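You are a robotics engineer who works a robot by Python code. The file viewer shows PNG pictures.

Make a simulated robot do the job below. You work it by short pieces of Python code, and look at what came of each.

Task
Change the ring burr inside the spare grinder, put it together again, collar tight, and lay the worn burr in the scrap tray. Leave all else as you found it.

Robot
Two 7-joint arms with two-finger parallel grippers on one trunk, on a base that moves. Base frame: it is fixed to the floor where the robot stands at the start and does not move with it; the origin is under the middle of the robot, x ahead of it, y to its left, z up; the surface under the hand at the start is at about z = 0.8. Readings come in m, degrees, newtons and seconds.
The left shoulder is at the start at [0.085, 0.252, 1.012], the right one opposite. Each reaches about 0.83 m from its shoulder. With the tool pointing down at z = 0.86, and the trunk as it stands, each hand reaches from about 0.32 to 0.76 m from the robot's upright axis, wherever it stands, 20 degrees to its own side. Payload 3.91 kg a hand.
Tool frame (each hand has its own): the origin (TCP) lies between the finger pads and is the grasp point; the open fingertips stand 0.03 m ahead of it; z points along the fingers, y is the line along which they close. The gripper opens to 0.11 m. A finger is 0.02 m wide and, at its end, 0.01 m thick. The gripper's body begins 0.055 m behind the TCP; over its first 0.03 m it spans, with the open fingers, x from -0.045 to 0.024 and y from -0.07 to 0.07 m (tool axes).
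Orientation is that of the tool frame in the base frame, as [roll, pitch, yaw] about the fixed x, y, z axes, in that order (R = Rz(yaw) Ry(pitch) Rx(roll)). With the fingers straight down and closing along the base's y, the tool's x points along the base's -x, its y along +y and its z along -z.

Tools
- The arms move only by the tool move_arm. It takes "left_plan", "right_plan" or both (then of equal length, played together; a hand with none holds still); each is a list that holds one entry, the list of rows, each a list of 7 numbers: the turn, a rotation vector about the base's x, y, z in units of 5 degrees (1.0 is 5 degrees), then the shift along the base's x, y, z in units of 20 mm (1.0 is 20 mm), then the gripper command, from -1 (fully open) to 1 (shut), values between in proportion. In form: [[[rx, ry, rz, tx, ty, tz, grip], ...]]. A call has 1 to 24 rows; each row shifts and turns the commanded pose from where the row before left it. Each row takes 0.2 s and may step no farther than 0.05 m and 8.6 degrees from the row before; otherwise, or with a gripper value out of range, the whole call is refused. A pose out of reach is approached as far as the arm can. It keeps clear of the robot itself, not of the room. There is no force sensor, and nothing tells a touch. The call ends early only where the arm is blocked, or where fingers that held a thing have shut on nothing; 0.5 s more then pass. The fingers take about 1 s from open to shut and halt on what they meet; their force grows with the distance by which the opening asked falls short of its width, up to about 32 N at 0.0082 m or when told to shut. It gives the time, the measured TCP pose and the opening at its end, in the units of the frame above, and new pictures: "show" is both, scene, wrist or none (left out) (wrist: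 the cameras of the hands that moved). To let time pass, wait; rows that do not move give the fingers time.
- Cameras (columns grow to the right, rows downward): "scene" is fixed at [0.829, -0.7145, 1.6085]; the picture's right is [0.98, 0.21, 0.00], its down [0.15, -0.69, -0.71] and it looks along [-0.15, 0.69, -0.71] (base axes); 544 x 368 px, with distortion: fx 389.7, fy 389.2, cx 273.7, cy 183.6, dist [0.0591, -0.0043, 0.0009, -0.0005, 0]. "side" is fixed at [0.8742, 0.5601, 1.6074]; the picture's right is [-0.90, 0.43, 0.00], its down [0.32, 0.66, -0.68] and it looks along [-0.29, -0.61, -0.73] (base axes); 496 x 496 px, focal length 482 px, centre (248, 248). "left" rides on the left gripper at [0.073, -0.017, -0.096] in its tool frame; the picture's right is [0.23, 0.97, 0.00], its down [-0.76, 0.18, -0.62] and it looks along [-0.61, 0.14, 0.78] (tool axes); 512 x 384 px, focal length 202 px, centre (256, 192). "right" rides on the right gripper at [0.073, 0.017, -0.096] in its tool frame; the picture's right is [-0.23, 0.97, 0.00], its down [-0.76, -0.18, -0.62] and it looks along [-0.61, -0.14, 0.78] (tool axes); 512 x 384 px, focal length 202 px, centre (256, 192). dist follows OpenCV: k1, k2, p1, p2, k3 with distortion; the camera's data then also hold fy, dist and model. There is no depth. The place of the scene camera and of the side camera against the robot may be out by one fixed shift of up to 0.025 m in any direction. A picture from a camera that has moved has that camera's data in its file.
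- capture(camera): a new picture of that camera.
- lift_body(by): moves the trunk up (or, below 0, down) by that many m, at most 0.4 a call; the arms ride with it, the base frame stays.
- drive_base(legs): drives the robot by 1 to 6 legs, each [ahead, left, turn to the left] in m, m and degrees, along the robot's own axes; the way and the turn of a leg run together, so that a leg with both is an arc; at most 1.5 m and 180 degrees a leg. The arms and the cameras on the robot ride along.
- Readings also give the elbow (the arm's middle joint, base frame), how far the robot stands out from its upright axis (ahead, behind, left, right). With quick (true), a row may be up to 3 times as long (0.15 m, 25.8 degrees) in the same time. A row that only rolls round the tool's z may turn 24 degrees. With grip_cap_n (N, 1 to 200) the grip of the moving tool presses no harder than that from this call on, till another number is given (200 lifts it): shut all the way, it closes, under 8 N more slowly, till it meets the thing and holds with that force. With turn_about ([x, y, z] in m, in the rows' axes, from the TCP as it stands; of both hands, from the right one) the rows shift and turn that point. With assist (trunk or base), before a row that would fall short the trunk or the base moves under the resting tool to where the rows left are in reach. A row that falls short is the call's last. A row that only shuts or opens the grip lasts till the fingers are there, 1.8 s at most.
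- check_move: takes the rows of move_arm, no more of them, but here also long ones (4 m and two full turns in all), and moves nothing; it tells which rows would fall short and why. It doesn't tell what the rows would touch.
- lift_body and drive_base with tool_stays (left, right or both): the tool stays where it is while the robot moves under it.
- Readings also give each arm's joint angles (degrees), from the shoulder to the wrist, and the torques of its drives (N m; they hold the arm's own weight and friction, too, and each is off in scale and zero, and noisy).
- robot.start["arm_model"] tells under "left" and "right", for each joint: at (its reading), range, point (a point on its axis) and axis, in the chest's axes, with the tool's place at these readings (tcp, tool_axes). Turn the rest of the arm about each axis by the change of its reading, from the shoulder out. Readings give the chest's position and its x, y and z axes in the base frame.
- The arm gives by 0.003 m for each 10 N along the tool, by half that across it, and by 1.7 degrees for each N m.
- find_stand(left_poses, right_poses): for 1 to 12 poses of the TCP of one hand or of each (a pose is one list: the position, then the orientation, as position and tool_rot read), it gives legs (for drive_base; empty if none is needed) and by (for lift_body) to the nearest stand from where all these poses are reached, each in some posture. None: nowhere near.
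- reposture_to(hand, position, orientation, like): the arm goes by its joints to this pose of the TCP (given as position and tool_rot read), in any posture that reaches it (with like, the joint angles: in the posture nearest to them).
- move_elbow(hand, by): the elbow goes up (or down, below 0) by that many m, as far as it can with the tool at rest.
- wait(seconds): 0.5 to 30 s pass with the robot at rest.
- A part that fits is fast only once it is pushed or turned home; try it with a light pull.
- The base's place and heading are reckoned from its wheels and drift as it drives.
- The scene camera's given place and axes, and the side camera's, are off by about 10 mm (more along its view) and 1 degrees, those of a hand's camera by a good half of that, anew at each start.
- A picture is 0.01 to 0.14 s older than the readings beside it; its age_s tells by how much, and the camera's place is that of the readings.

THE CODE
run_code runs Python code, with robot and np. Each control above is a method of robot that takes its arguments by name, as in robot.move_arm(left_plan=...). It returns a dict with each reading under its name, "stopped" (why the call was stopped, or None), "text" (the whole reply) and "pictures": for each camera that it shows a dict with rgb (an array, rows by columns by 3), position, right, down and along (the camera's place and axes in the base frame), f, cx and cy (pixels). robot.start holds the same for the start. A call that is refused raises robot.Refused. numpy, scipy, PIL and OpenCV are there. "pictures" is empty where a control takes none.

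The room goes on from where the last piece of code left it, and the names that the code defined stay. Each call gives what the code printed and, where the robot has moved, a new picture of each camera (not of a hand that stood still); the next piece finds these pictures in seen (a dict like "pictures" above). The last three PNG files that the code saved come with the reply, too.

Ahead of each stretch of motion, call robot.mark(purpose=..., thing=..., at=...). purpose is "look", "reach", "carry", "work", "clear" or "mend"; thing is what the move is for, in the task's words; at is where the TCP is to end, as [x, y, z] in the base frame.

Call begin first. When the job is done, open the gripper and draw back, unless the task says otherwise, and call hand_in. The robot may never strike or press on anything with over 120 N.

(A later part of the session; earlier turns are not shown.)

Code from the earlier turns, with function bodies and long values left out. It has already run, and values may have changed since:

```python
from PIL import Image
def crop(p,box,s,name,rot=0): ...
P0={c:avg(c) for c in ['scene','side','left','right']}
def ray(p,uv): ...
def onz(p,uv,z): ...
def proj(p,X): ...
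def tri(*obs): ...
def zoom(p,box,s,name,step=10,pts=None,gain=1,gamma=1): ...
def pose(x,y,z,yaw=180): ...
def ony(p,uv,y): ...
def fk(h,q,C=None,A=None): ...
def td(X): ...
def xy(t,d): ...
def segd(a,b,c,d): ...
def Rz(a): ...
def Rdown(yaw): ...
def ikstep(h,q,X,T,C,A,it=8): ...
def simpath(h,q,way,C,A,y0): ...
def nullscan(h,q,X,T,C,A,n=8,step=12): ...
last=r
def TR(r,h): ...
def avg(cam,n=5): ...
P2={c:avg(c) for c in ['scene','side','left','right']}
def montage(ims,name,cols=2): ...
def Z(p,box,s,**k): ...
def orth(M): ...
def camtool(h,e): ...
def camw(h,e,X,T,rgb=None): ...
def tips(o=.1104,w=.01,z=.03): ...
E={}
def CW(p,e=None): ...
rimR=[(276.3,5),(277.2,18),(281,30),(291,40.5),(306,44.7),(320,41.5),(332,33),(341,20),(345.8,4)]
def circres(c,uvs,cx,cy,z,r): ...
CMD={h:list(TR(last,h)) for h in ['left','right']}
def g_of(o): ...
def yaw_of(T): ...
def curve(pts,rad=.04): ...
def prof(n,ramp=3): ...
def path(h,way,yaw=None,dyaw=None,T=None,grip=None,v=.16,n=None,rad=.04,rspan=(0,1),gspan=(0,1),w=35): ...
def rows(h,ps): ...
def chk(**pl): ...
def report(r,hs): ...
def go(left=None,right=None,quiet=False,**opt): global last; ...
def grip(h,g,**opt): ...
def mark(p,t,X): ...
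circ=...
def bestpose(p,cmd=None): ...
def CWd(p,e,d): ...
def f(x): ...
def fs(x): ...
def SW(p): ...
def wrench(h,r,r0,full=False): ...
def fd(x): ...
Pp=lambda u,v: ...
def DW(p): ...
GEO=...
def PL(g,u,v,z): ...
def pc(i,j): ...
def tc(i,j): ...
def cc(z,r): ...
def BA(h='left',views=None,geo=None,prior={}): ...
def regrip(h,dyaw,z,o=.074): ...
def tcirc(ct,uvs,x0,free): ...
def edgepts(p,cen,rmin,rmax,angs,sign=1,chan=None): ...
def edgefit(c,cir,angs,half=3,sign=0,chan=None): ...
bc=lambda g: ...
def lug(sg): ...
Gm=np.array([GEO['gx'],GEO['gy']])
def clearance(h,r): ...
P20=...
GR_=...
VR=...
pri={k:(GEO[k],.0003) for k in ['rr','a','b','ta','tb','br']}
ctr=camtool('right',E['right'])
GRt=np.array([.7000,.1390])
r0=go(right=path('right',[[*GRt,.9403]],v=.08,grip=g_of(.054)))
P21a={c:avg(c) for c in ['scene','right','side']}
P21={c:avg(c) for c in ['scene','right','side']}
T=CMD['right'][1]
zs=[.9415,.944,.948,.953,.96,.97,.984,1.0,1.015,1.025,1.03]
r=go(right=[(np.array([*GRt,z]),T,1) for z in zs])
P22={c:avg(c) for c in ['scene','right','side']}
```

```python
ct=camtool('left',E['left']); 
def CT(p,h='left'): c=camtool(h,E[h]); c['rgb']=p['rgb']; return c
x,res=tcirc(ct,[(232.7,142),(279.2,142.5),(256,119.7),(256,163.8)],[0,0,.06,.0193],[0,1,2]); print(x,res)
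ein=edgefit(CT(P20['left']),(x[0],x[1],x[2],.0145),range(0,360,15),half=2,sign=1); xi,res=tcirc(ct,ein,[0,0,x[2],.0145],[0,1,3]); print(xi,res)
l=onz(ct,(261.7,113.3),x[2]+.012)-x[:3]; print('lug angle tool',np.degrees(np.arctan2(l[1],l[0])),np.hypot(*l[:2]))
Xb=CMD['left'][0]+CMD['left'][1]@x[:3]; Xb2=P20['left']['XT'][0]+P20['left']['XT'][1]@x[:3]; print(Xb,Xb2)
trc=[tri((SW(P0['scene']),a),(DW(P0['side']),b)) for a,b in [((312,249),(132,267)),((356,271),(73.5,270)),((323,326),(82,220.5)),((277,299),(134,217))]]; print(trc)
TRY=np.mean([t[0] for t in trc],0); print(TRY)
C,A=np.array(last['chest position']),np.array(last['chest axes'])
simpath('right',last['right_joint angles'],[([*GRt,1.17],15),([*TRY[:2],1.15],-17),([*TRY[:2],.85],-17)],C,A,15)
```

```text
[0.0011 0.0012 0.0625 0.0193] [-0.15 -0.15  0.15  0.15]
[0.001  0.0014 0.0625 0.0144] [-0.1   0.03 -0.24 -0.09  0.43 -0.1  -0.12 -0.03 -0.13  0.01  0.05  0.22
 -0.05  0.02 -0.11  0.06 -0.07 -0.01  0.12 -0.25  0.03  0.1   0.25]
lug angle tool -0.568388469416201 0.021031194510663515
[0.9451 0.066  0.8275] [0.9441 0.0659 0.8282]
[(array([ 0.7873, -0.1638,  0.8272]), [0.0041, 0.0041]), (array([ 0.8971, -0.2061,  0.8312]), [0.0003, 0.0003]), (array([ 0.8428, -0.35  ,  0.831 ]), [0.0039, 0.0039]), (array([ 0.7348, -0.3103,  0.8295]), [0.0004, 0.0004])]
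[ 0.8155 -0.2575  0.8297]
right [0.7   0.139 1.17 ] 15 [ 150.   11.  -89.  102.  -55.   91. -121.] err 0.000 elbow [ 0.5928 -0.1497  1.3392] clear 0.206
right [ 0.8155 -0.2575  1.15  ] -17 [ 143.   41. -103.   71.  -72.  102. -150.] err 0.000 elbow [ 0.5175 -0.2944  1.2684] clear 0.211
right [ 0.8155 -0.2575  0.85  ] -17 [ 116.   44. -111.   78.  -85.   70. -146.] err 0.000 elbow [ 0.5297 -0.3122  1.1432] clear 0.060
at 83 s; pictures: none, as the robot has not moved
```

```python
NB=np.array([.9451,.066]); TP=np.array([.825,-.25])
pr=path('right',[[*GRt,1.17],[*TP,1.16]],yaw=-25,rad=.06,rspan=(.2,1))
pl=path('left',[[*NB,.849]],yaw=-86.8,n=len(pr),grip=g_of(.054))
if 'every row' in chk(left=pl,right=pr):
    mark('carry','worn burr',[*TP,1.16])
    r0=go(left=pl,right=pr); print(clearance('right',r0))
    P23={c:avg(c) for c in ['scene','left','right','side']}
    for h in ['left','right']: bestpose(P23[h],CMD[h])
    ein=edgefit(CT(P23['left']),(0,0,.0215,.0144),range(0,360,15),half=4,sign=1); xi,res=tcirc(ct,ein,[0,0,.02,.0144],[0,1,2]); print(xi,res)
    zoom(P23['left'],(200,105,310,205),10,'b.png',gamma=.7,pts=ein)
```

```text
check: every row is in reach
left t 87.6 pos [0.9445 0.0633 0.8507] d(mm) [-0.6 -2.7  1.7] yaw -86.8 drot [ 0.2 -0.1 -0. ] open 0.0533
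   q [ 110.2    0.8 -103.3   50.5   94.2  -76.4  -19.9] tau [18.81 -0.18  5.18 -0.39  0.09  0.02 -0.03] elbow [0.7994 0.3259 1.1119] chest [0.3985 0.2103 1.1586]
right t 87.6 pos [ 0.8245 -0.2488  1.1611] d(mm) [-0.5  1.2  1.1] yaw -24.9 drot [0.1 0.  0.1] open 0.0382
   q [ 144.1   38.3 -104.    68.   -70.8  102.  -143.1] tau [17.95 -2.39  7.65 -2.65  0.05  0.2  -0.21] elbow [ 0.5269 -0.2828  1.2739] chest [0.3985 0.2103 1.1586]
0.216
pose 3 [[-0.4, -1.1, 1.0], [0.1, -0.5, -0.3], [0.2, 1.6, -0.7]]
pose 3 [[-0.6, 0.5, 0.4], [0.8, 0.3, 0.3], [-0.1, -0.7, -0.7]]
[-0.0003 -0.0013  0.0223  0.0144] [ 3.07  1.6   1.2   2.35 -0.82  0.09 -1.48 -0.38  0.37  1.35 -0.47 -3.78
  3.7  -3.97 -1.63  3.3   1.46  0.68  1.68  1.25 -1.17 -1.92 -3.87 -2.52]
at 88 s; pictures: scene, right, left, side, b.png
```

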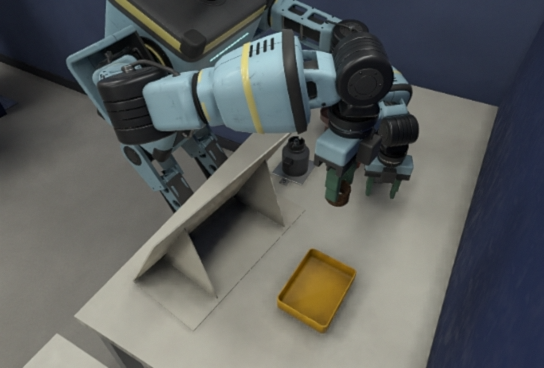

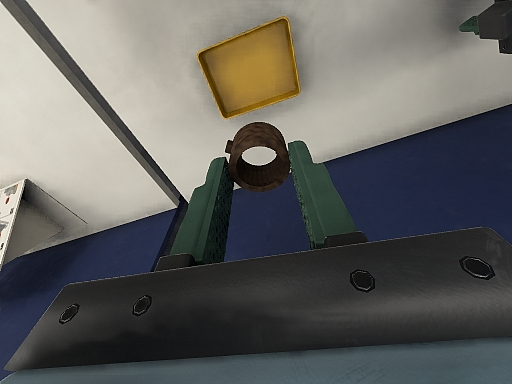

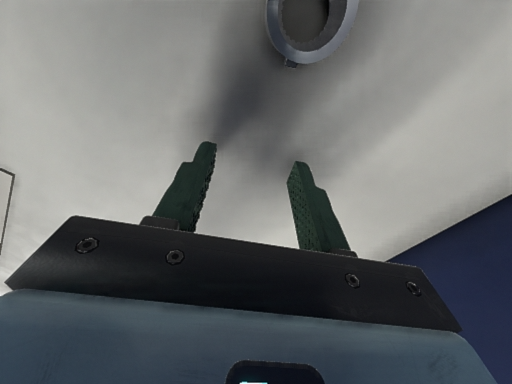

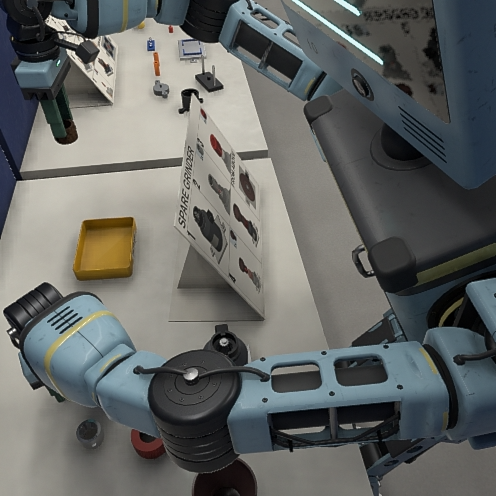

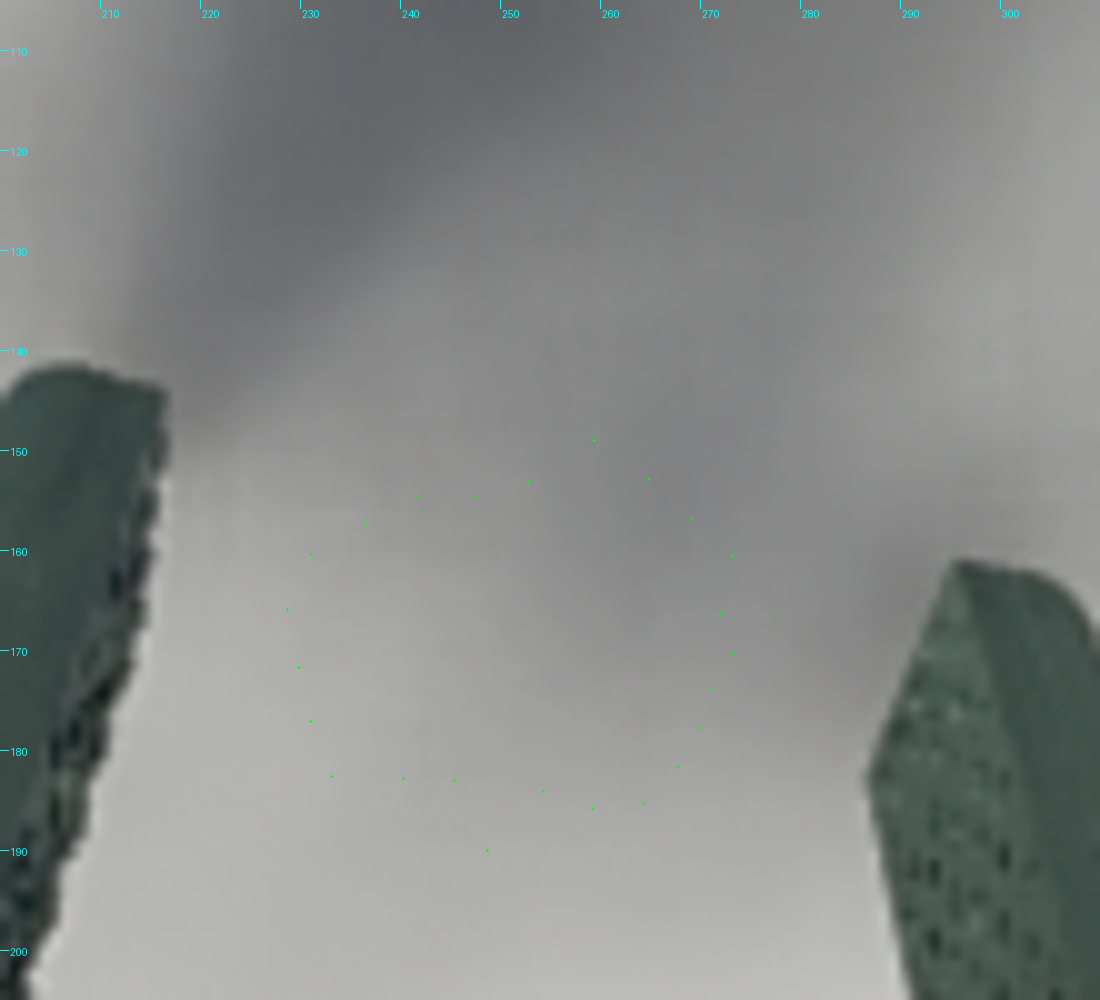

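```python
P23b={c:avg(c) for c in ['left','side']}
montage([Z(P23b['left'],(250,0,375,85),8,gamma=.7),Z(P23b['side'],(65,405,175,475),9,gamma=.8),Z(P20['left'],(215,95,295,175),8,gamma=.7),Z(P0['side'],(50,360,160,430),9,gamma=.8)],'a.png')
d=np.abs(P23b['side']['rgb'].astype(int)-P22['side']['rgb'].astype(int)).clip(0,85)*3
d2=np.abs(P23['scene']['rgb'].astype(int)-P22['scene']['rgb'].astype(int)).clip(0,85)*3
montage([Image.fromarray(d.astype(np.uint8)).resize((992,992)),Image.fromarray(d2.astype(np.uint8)).resize((1088,736))],'b.png')
print(last['text'])
```

```text
time_s: 87.6
left_position: [0.9445, 0.0633, 0.8507]
left_tool_rot: [179.9, -0.2, 93.2]
left_opening: 0.0533
left_joint angles: [110.2, 0.8, -103.3, 50.5, 94.2, -76.4, -19.9]
left_joint torques: [18.81, -0.18, 5.18, -0.39, 0.09, 0.02, -0.03]
left_elbow: [0.7994, 0.3259, 1.1119]
right_position: [0.8245, -0.2488, 1.1611]
right_tool_rot: [179.9, -0.1, 155.1]
right_opening: 0.0382
right_joint angles: [144.1, 38.3, -104.0, 68.0, -70.8, 102.0, -143.1]
right_joint torques: [17.95, -2.39, 7.65, -2.65, 0.05, 0.2, -0.21]
right_elbow: [0.5269, -0.2828, 1.2739]
left joints allow a turn about the tool's z of: [150.0, -190.0]
right joints allow a turn about the tool's z of: [320.0, -30.0]
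trunk travel left (down, up): [-0.412, 0.102]
robot x, y, heading: [0.3551, 0.2225, -17.1]
stands out: [0.669, 0.286, 0.312, 0.508]
chest position: [0.3985, 0.2103, 1.1586]
chest axes: [[0.8623, -0.2642, -0.432], [0.293, 0.9561, 0.0], [0.4131, -0.1266, 0.9019]]
at 88 s; pictures: a.png
```

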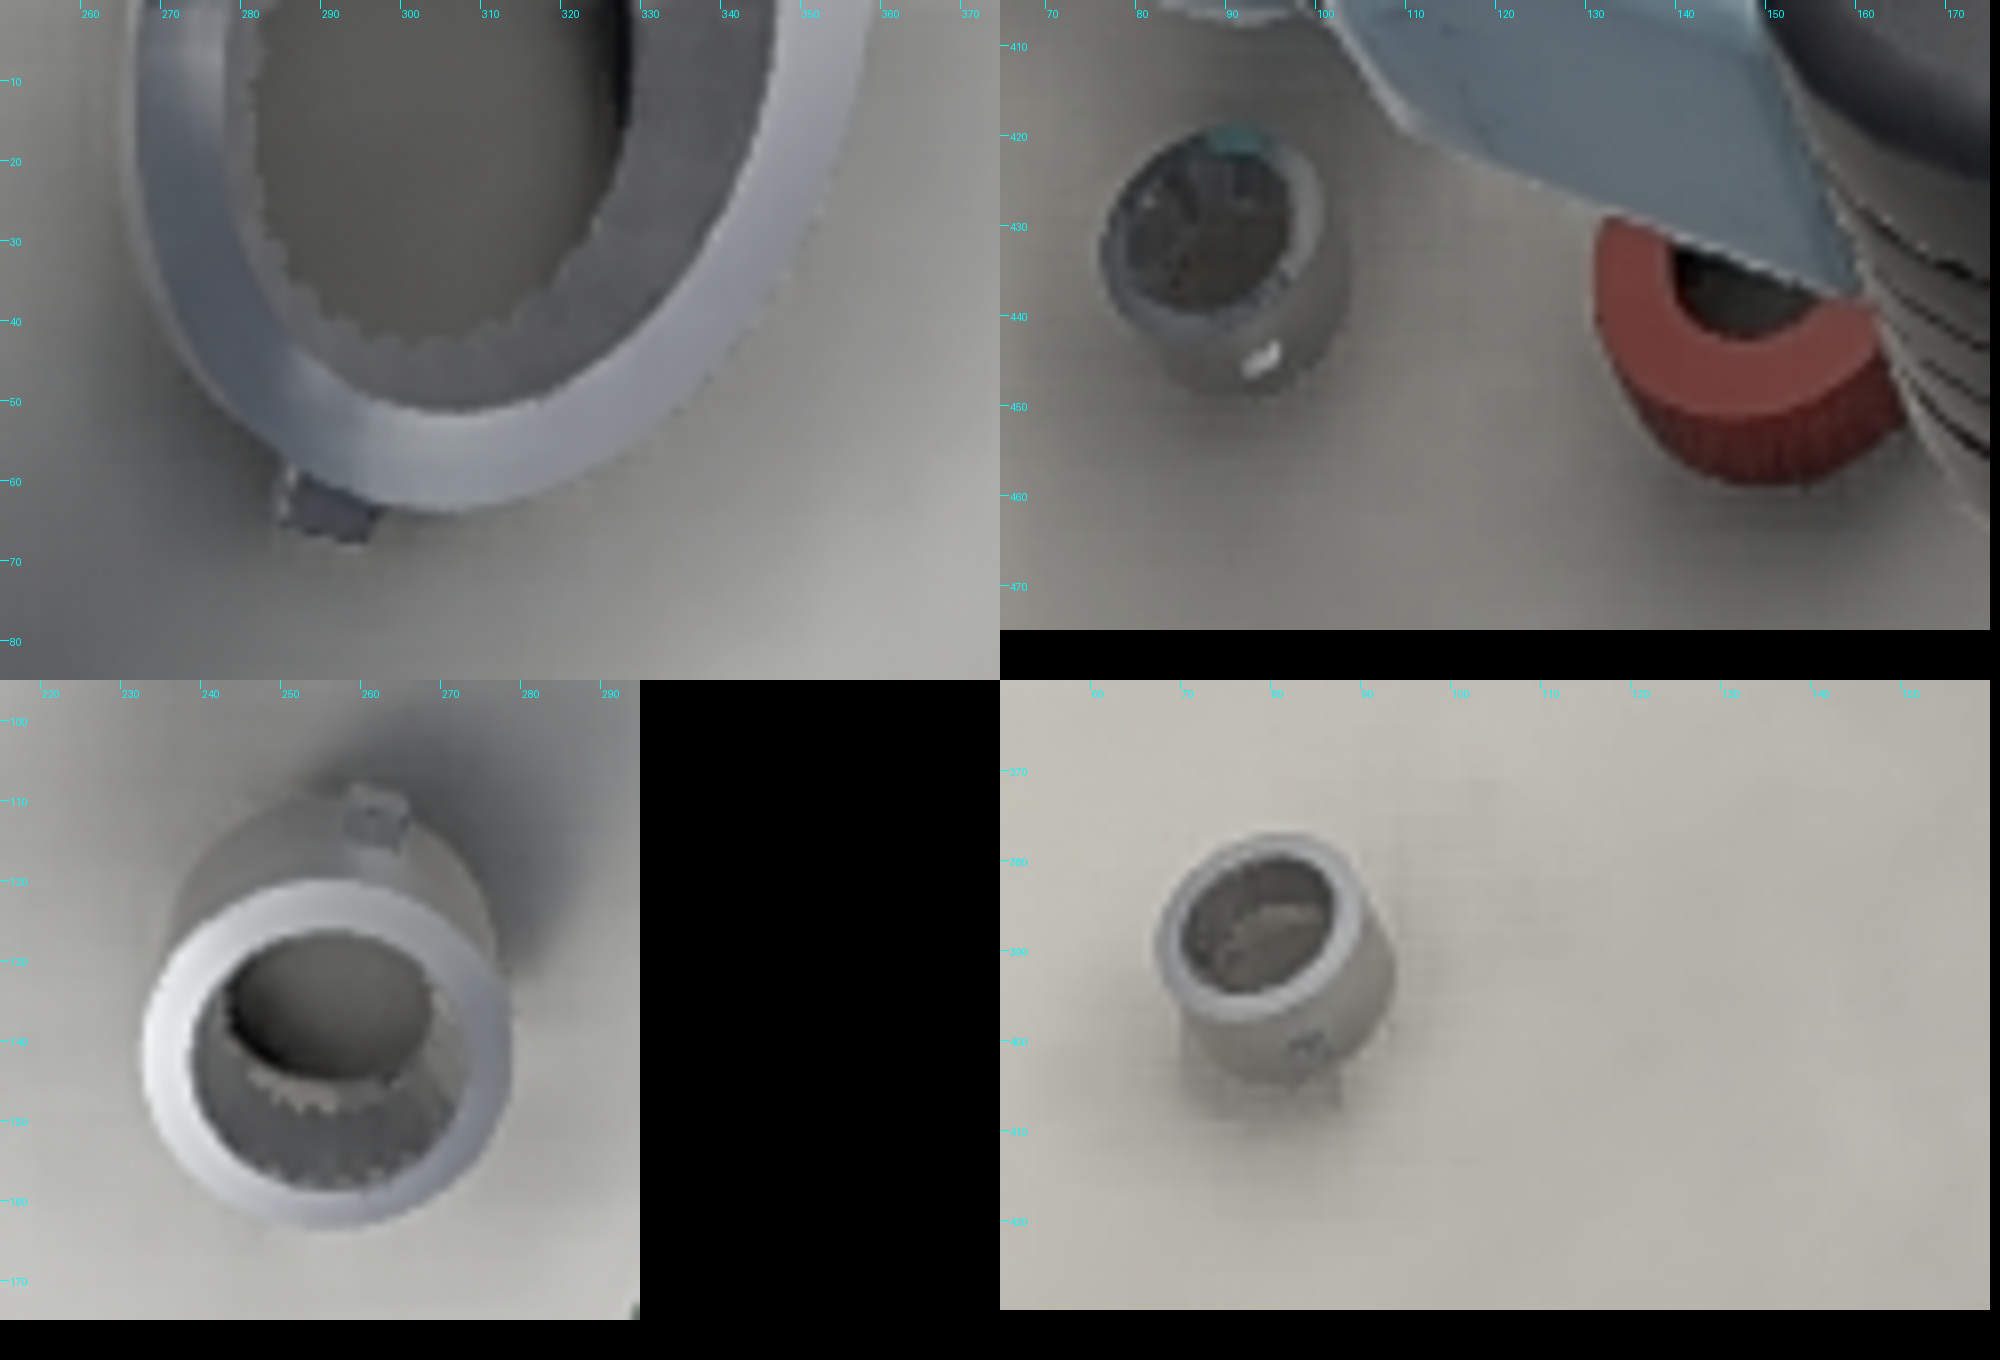

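View /workdir/runs/start0/b.png

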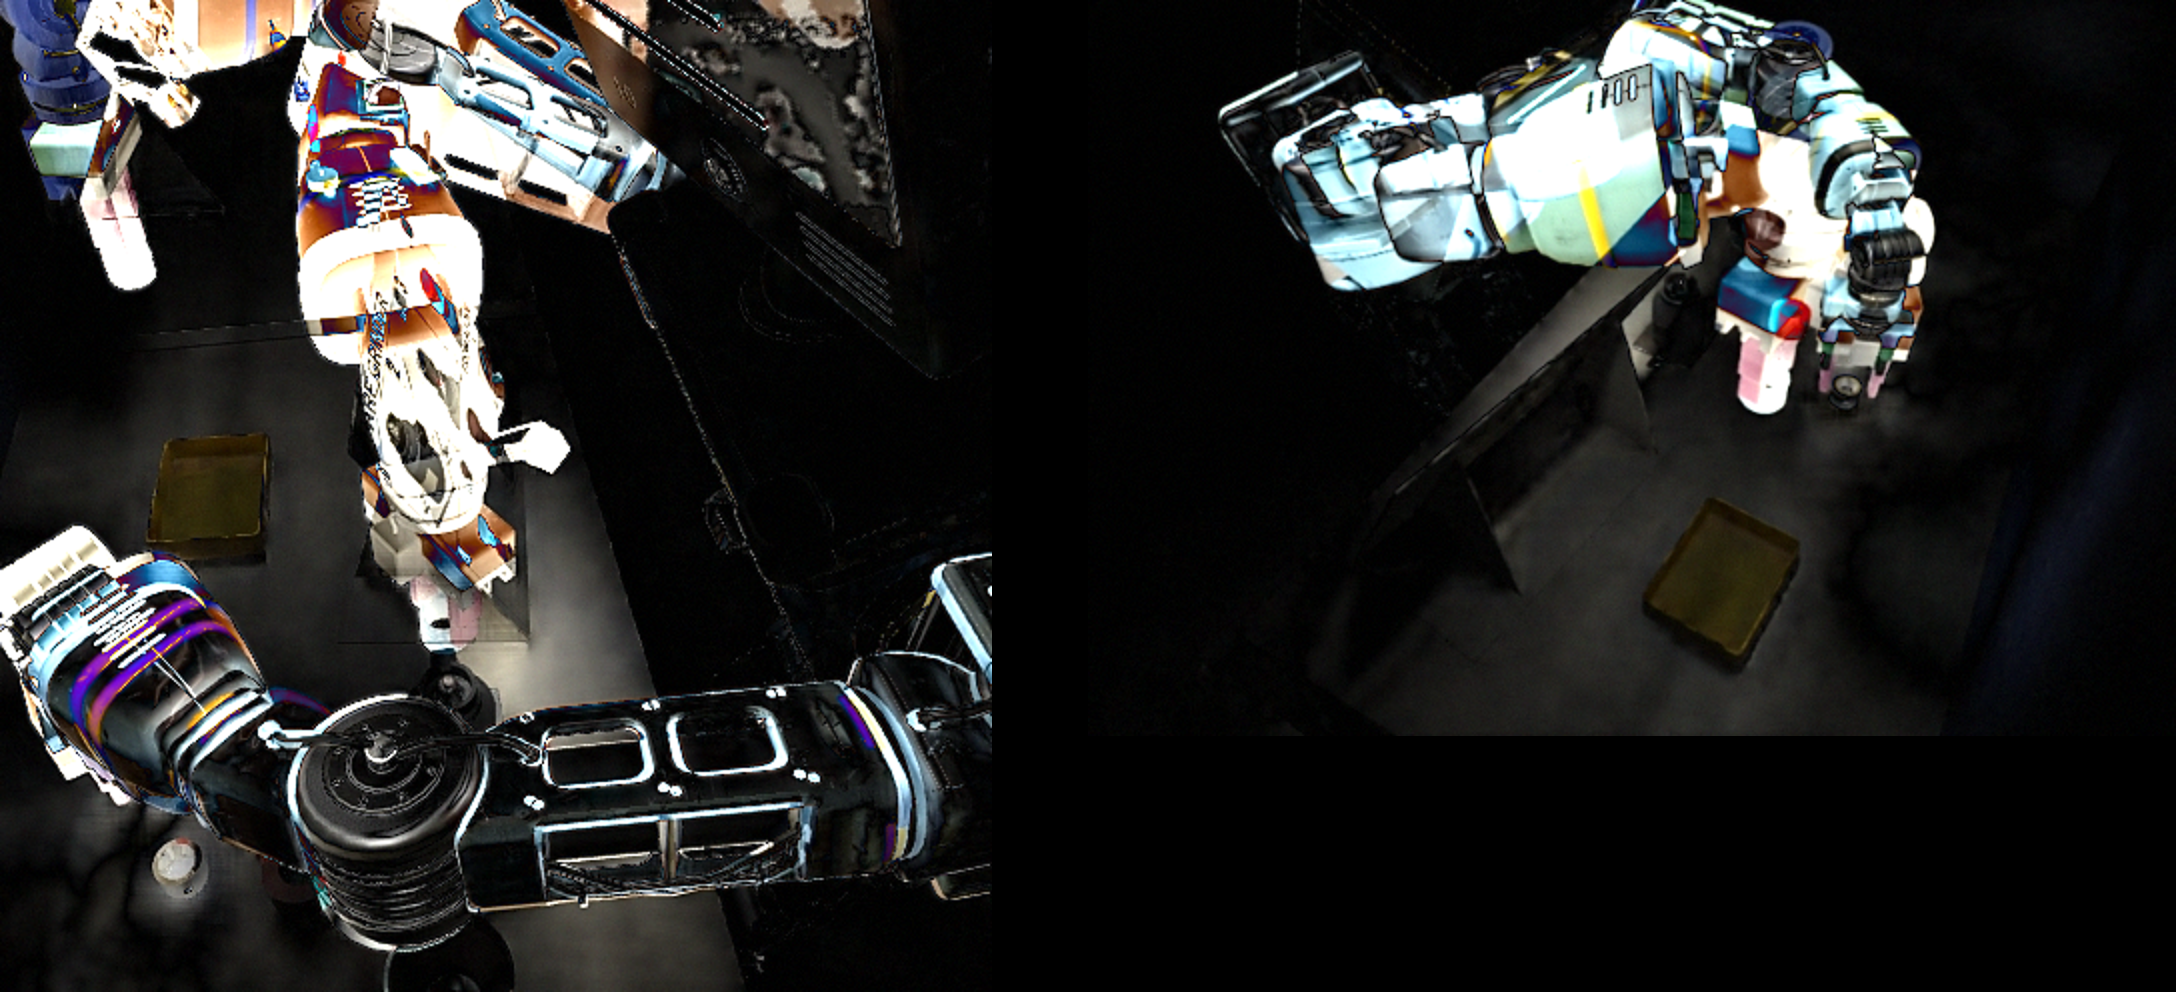

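```python
uv=[(277.8,15),(280.5,32),(290,46),(306,51.3),(325,45),(339,29),(347,3)]
xi,res=tcirc(ct,uv,[.07,0,.0215,.0144],[0,1,2]); print(xi,res)
xi,res=tcirc(ct,uv,[.07,0,.022,.0144],[0,1]); print(xi,res)
print('bottom bore',tcirc(ct,[(282,15),(287,35),(303,42.5),(320,34),(328.5,12)],[xi[0],xi[1],.048,.012],[3]))
a=onz(ct,(290.3,66.6),.034)-xi[:3]; print('lug',np.degrees(np.arctan2(-a[1],-a[0])),np.hypot(*a[:2]))
print(CMD['left'][0]+CMD['left'][1]@xi[:3],P23['left']['XT'][0]+P23['left']['XT'][1]@xi[:3], onz(DW(P23['side']),(88.5,430.3),.827), onz(DW(P0['side']),(78.7,387.3),.827))
print('before',tcirc(ct,[(243.3,136),(256,145),(269,137)],[.001,.0014,.0885,.012],[3]))
```

```text
[0.0837 0.006  0.0212 0.0144] [-0.23  0.2   0.25 -0.28 -0.04  0.08  0.03]
[0.0837 0.0062 0.022  0.0144] [-0.06  0.28  0.25 -0.33 -0.06  0.16  0.23]
bottom bore (array([0.0837, 0.0062, 0.048 , 0.0122]), array([-2.99, -2.06, -0.16,  2.54,  2.81]))
lug 0.2549718169547104 0.022335368084962937
[0.9466 0.1499 0.827 ] [0.9464 0.1484 0.8279] [0.9487 0.1471 0.827 ] [0.9463 0.0641 0.827 ]
before (array([0.001 , 0.0014, 0.0885, 0.0133]), array([-0.27,  0.32, -0.05]))
at 88 s; pictures: none, as the robot has not moved
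```

```python
NB=np.array([.9466,.1493])
pl=path('left',[[.9458,.095,.866],[*NB,.866],[*NB,.849]],yaw=-86.8,rad=[.02,.015],v=.1,grip=g_of(.058),gspan=(0,.3))
if 'every row' in chk(left=pl):
    mark('mend','new ring burr',[*NB,.849])
    r0=go(left=pl)
    P24={c:avg(c) for c in ['left']}; bestpose(P24['left'],CMD['left'])
    ein=edgefit(CT(P24['left']),(0,0,.0215,.0144),range(0,360,15),half=4,sign=1); xi,res=tcirc(ct,ein,[0,0,.02,.0144],[0,1,2]); print(xi,res)
    zoom(P24['left'],(200,105,310,205),10,'b.png',gamma=.7,pts=ein)
```

```text
check: every row is in reach
left t 89.6 pos [0.9458 0.1491 0.85  ] d(mm) [-0.8 -0.2  1. ] yaw -86.8 drot [ 0.2 -0.1 -0. ] open 0.0582
   q [ 112.5   17.2 -104.6   71.3   91.9  -74.4  -15.4] tau [18.07  0.03  6.32 -0.45  0.12  0.01 -0.01] elbow [0.8209 0.4186 1.1235] chest [0.3996 0.211  1.1565]
pose 3 [[-0.3, 0.2, 0.3], [-0.2, -0.6, 0.4], [0.5, 0.4, -0.7]]
[-0.0001 -0.0001  0.0228  0.0144] [ 0.24  0.16 -0.86 -0.88  0.39  0.19  0.25  0.03  0.39 -0.11  0.22 -0.24
 -0.25 -0.08 -0.19  0.15  0.16 -0.11 -0.03 -0.08  0.16  0.49]
at 90 s; pictures: scene, left, side, b.png
```

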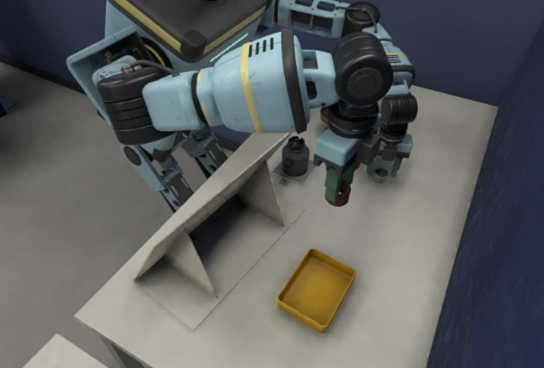

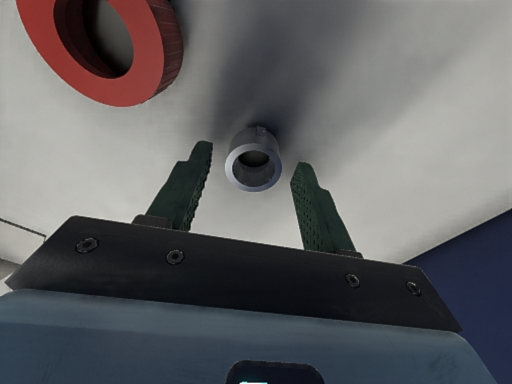

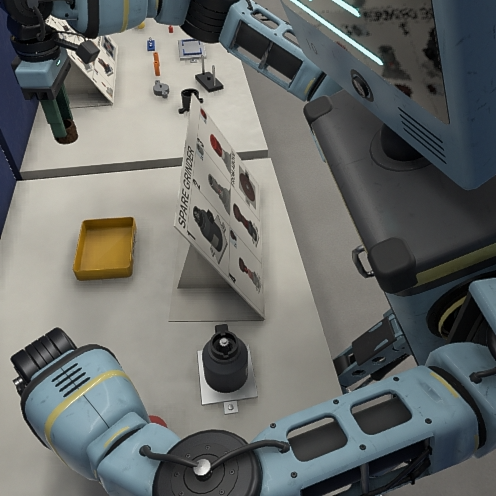

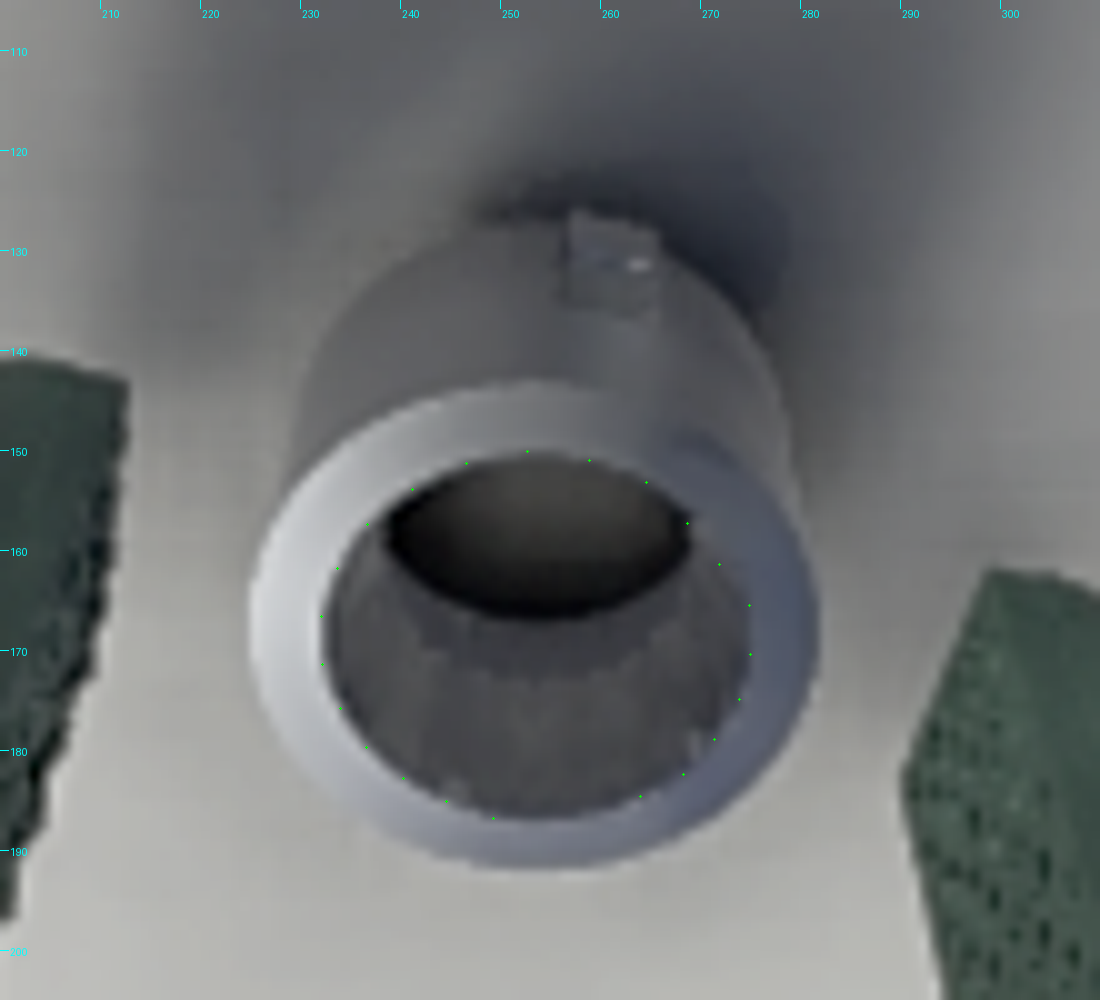

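```python
mark('reach','new ring burr',[*NB,.8482])
T=CMD['left'][1]; X=np.array([*NB,.8482])
r=go(left=[(X,T,g_of(.05)),(X,T,1)]); print(wrench('left',r,r0))
P25={c:avg(c,8) for c in ['left','side']}; bestpose(P25['left'],CMD['left'])
ein=edgefit(CT(P25['left']),(0,0,.022,.0144),range(0,360,15),half=3,sign=1); xi,res=tcirc(ct,ein,[0,0,.02,.0144],[0,1,2]); print(xi,res)
def lugpts(x,ang=0,w=.003):
    return np.array([x[:3]+Rz(ang)@[r_,y_,z_] for r_,z_ in [(.0191,.012),(.0226,.012),(.0226,.018)] for y_ in (-w,w)])
montage([Z(P25['left'],(215,115,295,200),11,gamma=.6,pts=np.vstack([ein,proj(ct,lugpts(xi))])),Z(P25['side'],(200,320,250,370),18,gamma=.5)],'a.png')
```

```text
left t 90.8 pos [0.9466 0.1492 0.849 ] d(mm) [ 0.  -0.1  0.8] yaw -86.8 drot [ 0.2 -0.1 -0. ] open 0.0377
   q [ 112.4   17.2 -104.6   71.2   91.9  -74.4  -15.5] tau [18.62 -0.16  6.37  0.13  0.02  0.02  0.02] elbow [0.823  0.4209 1.1196] chest [0.3996 0.211  1.1565]
[ 1.23 -0.09 -0.8  -0.01  0.32 -0.02]
pose 3 [[0.5, 0.2, -0.3], [-0.9, -0.5, 1.4], [0.5, 0.3, -1.1]]
[-0.0003  0.0001  0.0222  0.0144] [ 0.03  0.44  0.2   0.25  0.2  -0.34 -1.43  0.06  0.48  0.12  0.11  0.22
  0.1   0.11  0.01 -0.18 -0.23  0.02  0.17  0.91 -1.54 -0.1   0.13  0.25]
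at 91 s; pictures: scene, left, side, a.png
```

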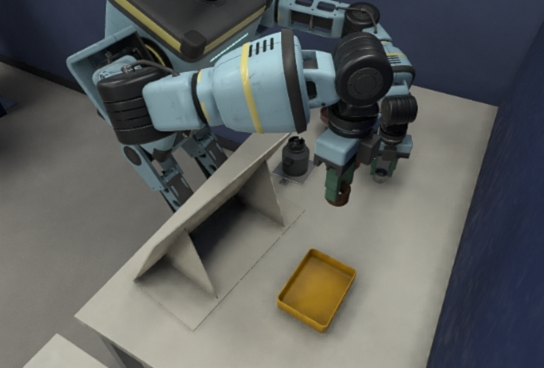

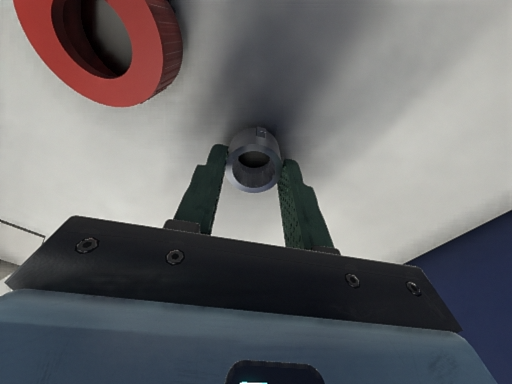

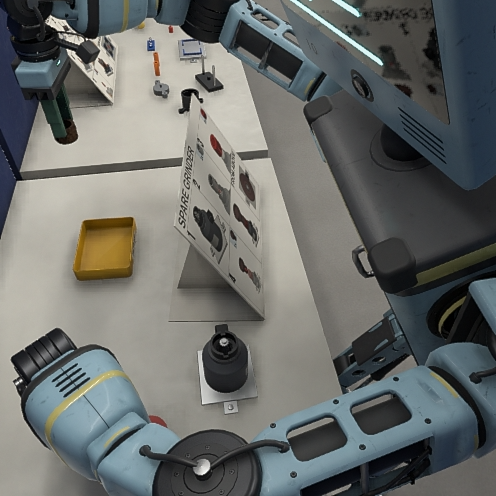

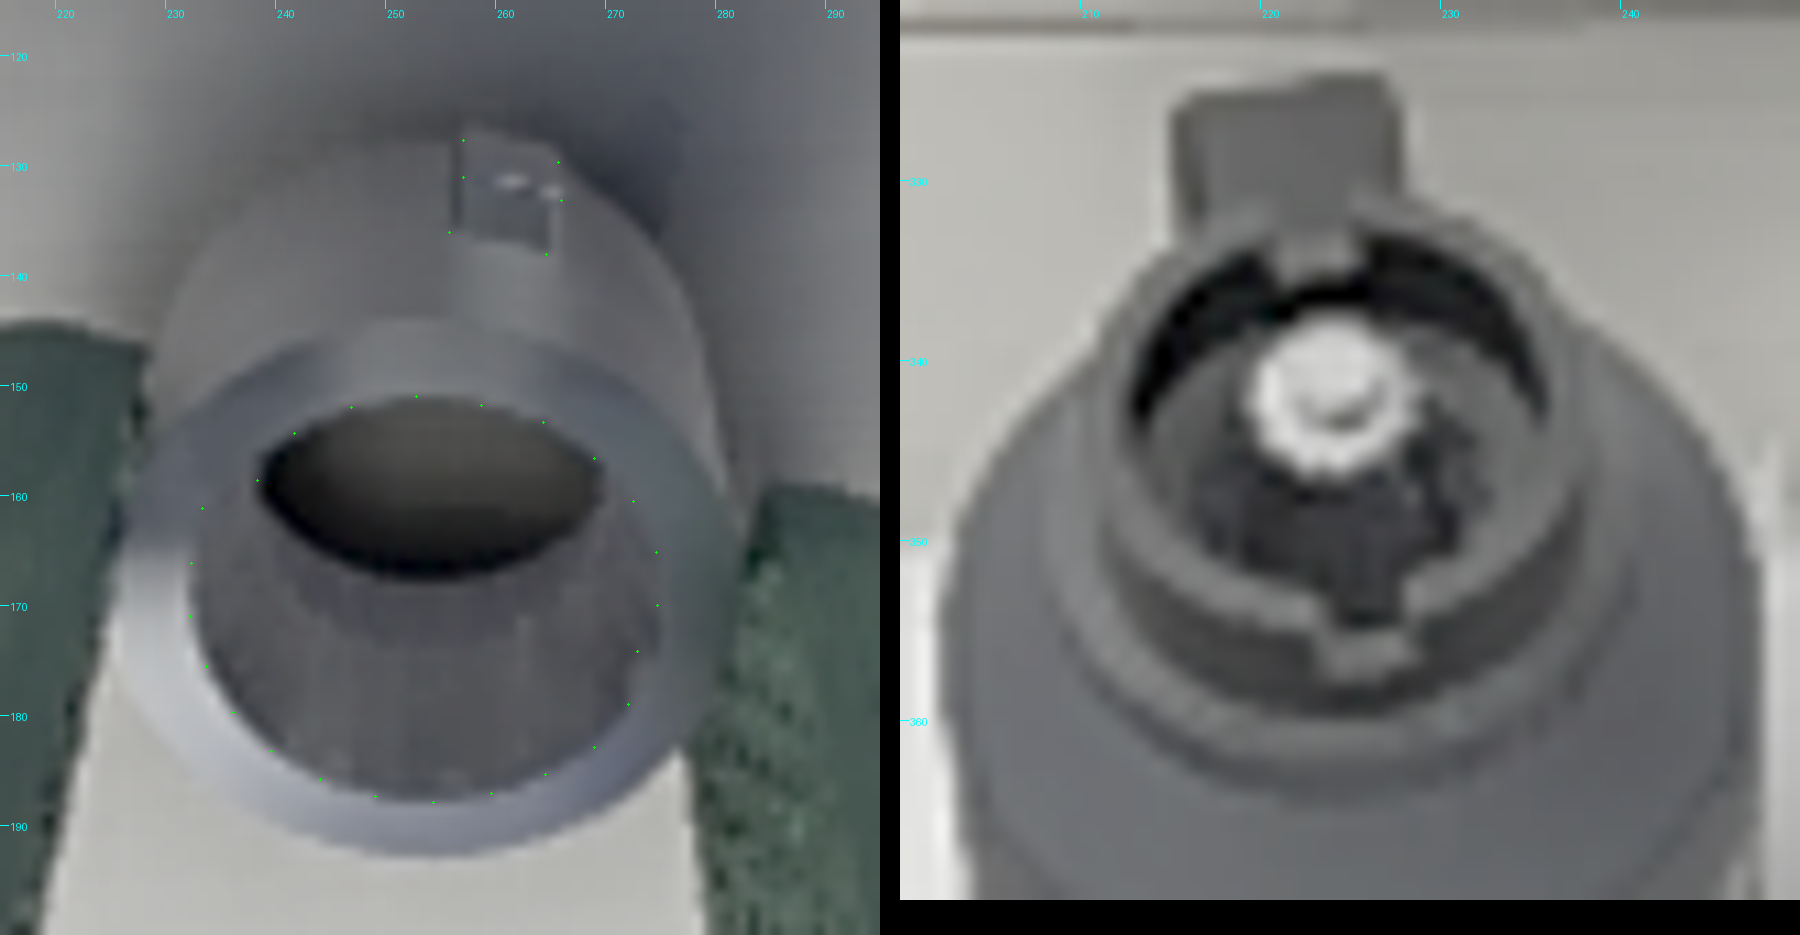

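```python
G=np.array([.6991,.1400])
pl=path('left',[[*NB,1.0],[*G,1.0],[*G,.972]],yaw=-107.4,rad=[.1,.025],v=.15,rspan=(.1,.9))
if 'every row' in chk(left=pl):
    mark('carry','new ring burr',[*G,.941])
    r0=go(left=pl)
    P26={c:avg(c,8) for c in ['left','scene']}; bestpose(P26['left'],CMD['left'])
    ein=edgefit(CT(P26['left']),(0,0,.022,.0144),range(0,360,15),half=2,sign=1); xi2,res=tcirc(ct,ein,[0,0,.02,.0144],[0,1,2]); print(xi2,res)
    c=CW(P26['left'])
    def notch(z=.906): return np.array([np.r_[Gm,z]+Rz(72.4)@[r_,y_,z_] for r_,z_ in [(.0197,0),(.0228,0),(.0228,-.007)] for y_ in (-.004,.004)])
    montage([Z(c,(205,75,305,200),9,gamma=.55,pts=np.vstack([proj(c,np.vstack([circ(*Gm,.906,.0232),notch()]))])),Z(c,(205,75,305,200),9,gamma=.55)],'a.png')
```

```text
check: every row is in reach
left t 94.4 pos [0.6986 0.1373 0.9734] d(mm) [-0.5 -2.7  1.4] yaw -107.0 drot [0.3 0.  0.4] open 0.0377
   q [126.7  17.  -97.9 119.9  97.2 -81.   11.5] tau [14.33  0.93  6.78 -0.74  0.06 -0.02  0.04] elbow [0.8178 0.4168 1.2086] chest [0.399  0.2105 1.1587]
pose 3 [[0.1, -1.1, 0.6], [-0.6, -0.6, 0.2], [0.6, 1.6, -0.8]]
[-0.0006  0.0002  0.0228  0.0144] [-0.26 -0.08  0.09 -0.05  0.2   0.06  0.13 -0.11 -0.02 -0.26 -0.14  0.37
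 -0.1   0.06 -0.02 -0.08 -0.13  0.23  0.07  0.1  -0.18 -0.09  0.01  0.2 ]
at 94 s; pictures: scene, left, side, a.png
```

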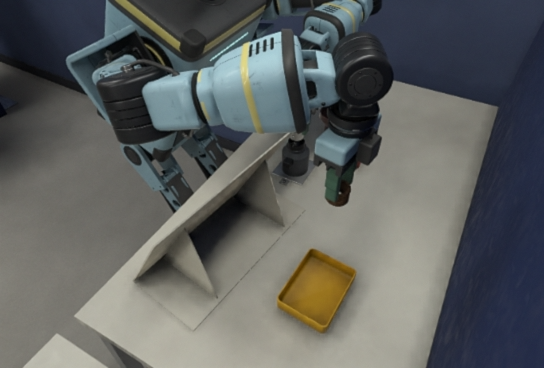

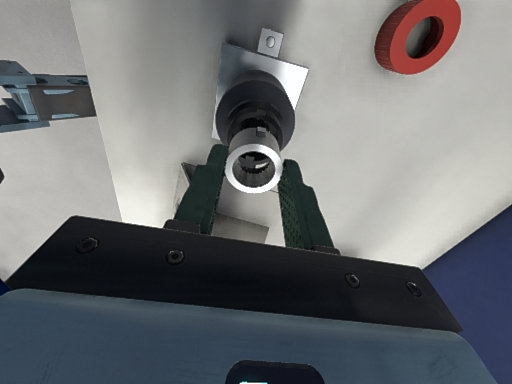

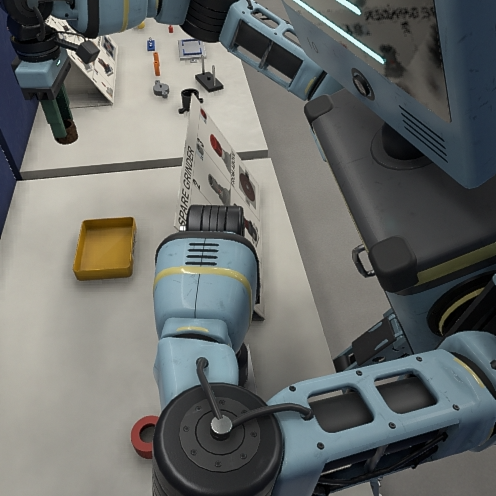

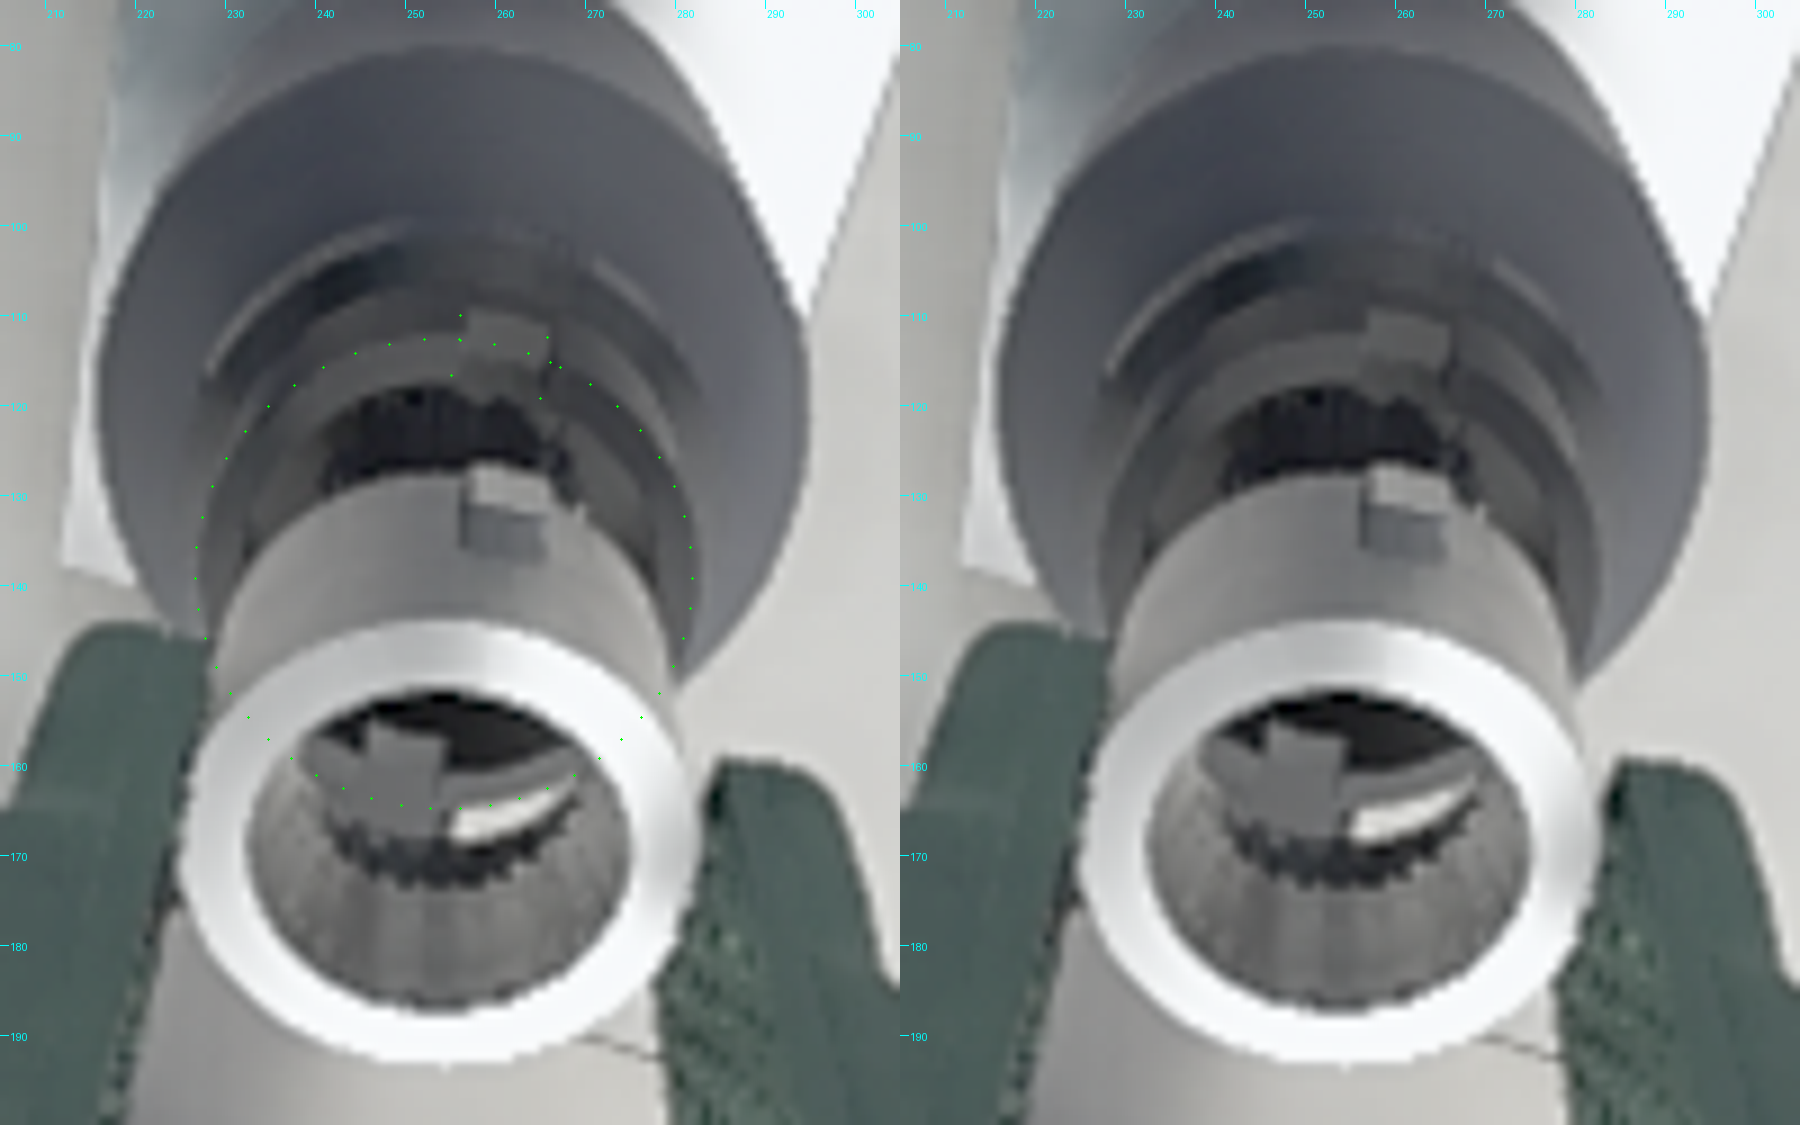

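```python
seat=[(254,112.1),(257,164.3),(226.8,139),(282.7,139)]
for rs in (.023,.0232,.0235): print(tcirc(ct,seat,[0,0,.067,rs],[0,1,2]))
print(tcirc(ct,seat,[0,0,.0665,.0232],[0,1,3]))
eo=edgefit(CT(P26['left']),(*xi2[:3],.0193),list(range(-60,61,12))+list(range(120,241,12)),half=2,sign=-1); print(tcirc(ct,eo,[0,0,.022,.0193],[0,1,2]))
print('burr bottom',tcirc(ct,[(252,127.4),(240,131),(232,139.5),(276,139.5)],[0,0,.0485,.0193],[0,1]))
n1=onz(ct,(261.3,112.5),.074); n2=onz(ct,(250,156.2),.074); print(n1,n2,np.degrees(np.arctan2(*(n1-n2)[[1,0]])))
l=onz(ct,(261.3,131.6),xi2[2]+.0125)-xi2[:3]; print(l,np.degrees(np.arctan2(l[1],l[0])))
X,T=P26['left']['XT']; print('axis by pose',T.T@(np.r_[Gm,.906]-X), 'vertical in tool',T.T@[0,0,-1])
c=CW(P26['left']); zoom(c,(205,15,320,145),8,'a.png',gamma=.7,pts=proj(c,np.array([f_(GEO) for f_ in (pc(-1,1),pc(1,1),pc(-1,-1),tc(-1,1),tc(1,1))])))
```

```text
(array([ 0.0024, -0.0002,  0.0647,  0.023 ]), array([-0.15, -0.15,  0.15,  0.16]))
(array([ 0.0018, -0.    ,  0.0661,  0.0232]), array([-0.15, -0.15,  0.15,  0.16]))
(array([0.0009, 0.0001, 0.0681, 0.0235]), array([-0.15, -0.15,  0.15,  0.16]))
(array([ 0.0016, -0.    ,  0.0665,  0.0233]), array([-0.15, -0.15,  0.15,  0.16]))
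(array([0.0003, 0.0001, 0.0211, 0.0193]), array([ 0.  ,  0.  , -0.01,  0.07,  0.03, -0.13, -0.09, -0.06, -0.03,
       -0.39,  0.71, -0.12,  0.15,  0.07, -0.14, -0.48,  0.2 , -0.02,
        0.15, -0.05,  0.1 ,  0.04]))
burr bottom (array([ 0.0003, -0.0001,  0.0485,  0.0193]), array([ 0.  ,  0.13, -0.15, -0.07]))
[0.0228 0.0004 0.074 ] [-0.0178 -0.0001  0.074 ] 0.7433860467266629
[ 0.0228 -0.0003  0.0125] -0.7590012629333864
axis by pose [ 0.001  -0.0002  0.0668] vertical in tool [-0.0027  0.0006  1.    ]
at 94 s; pictures: a.png
```

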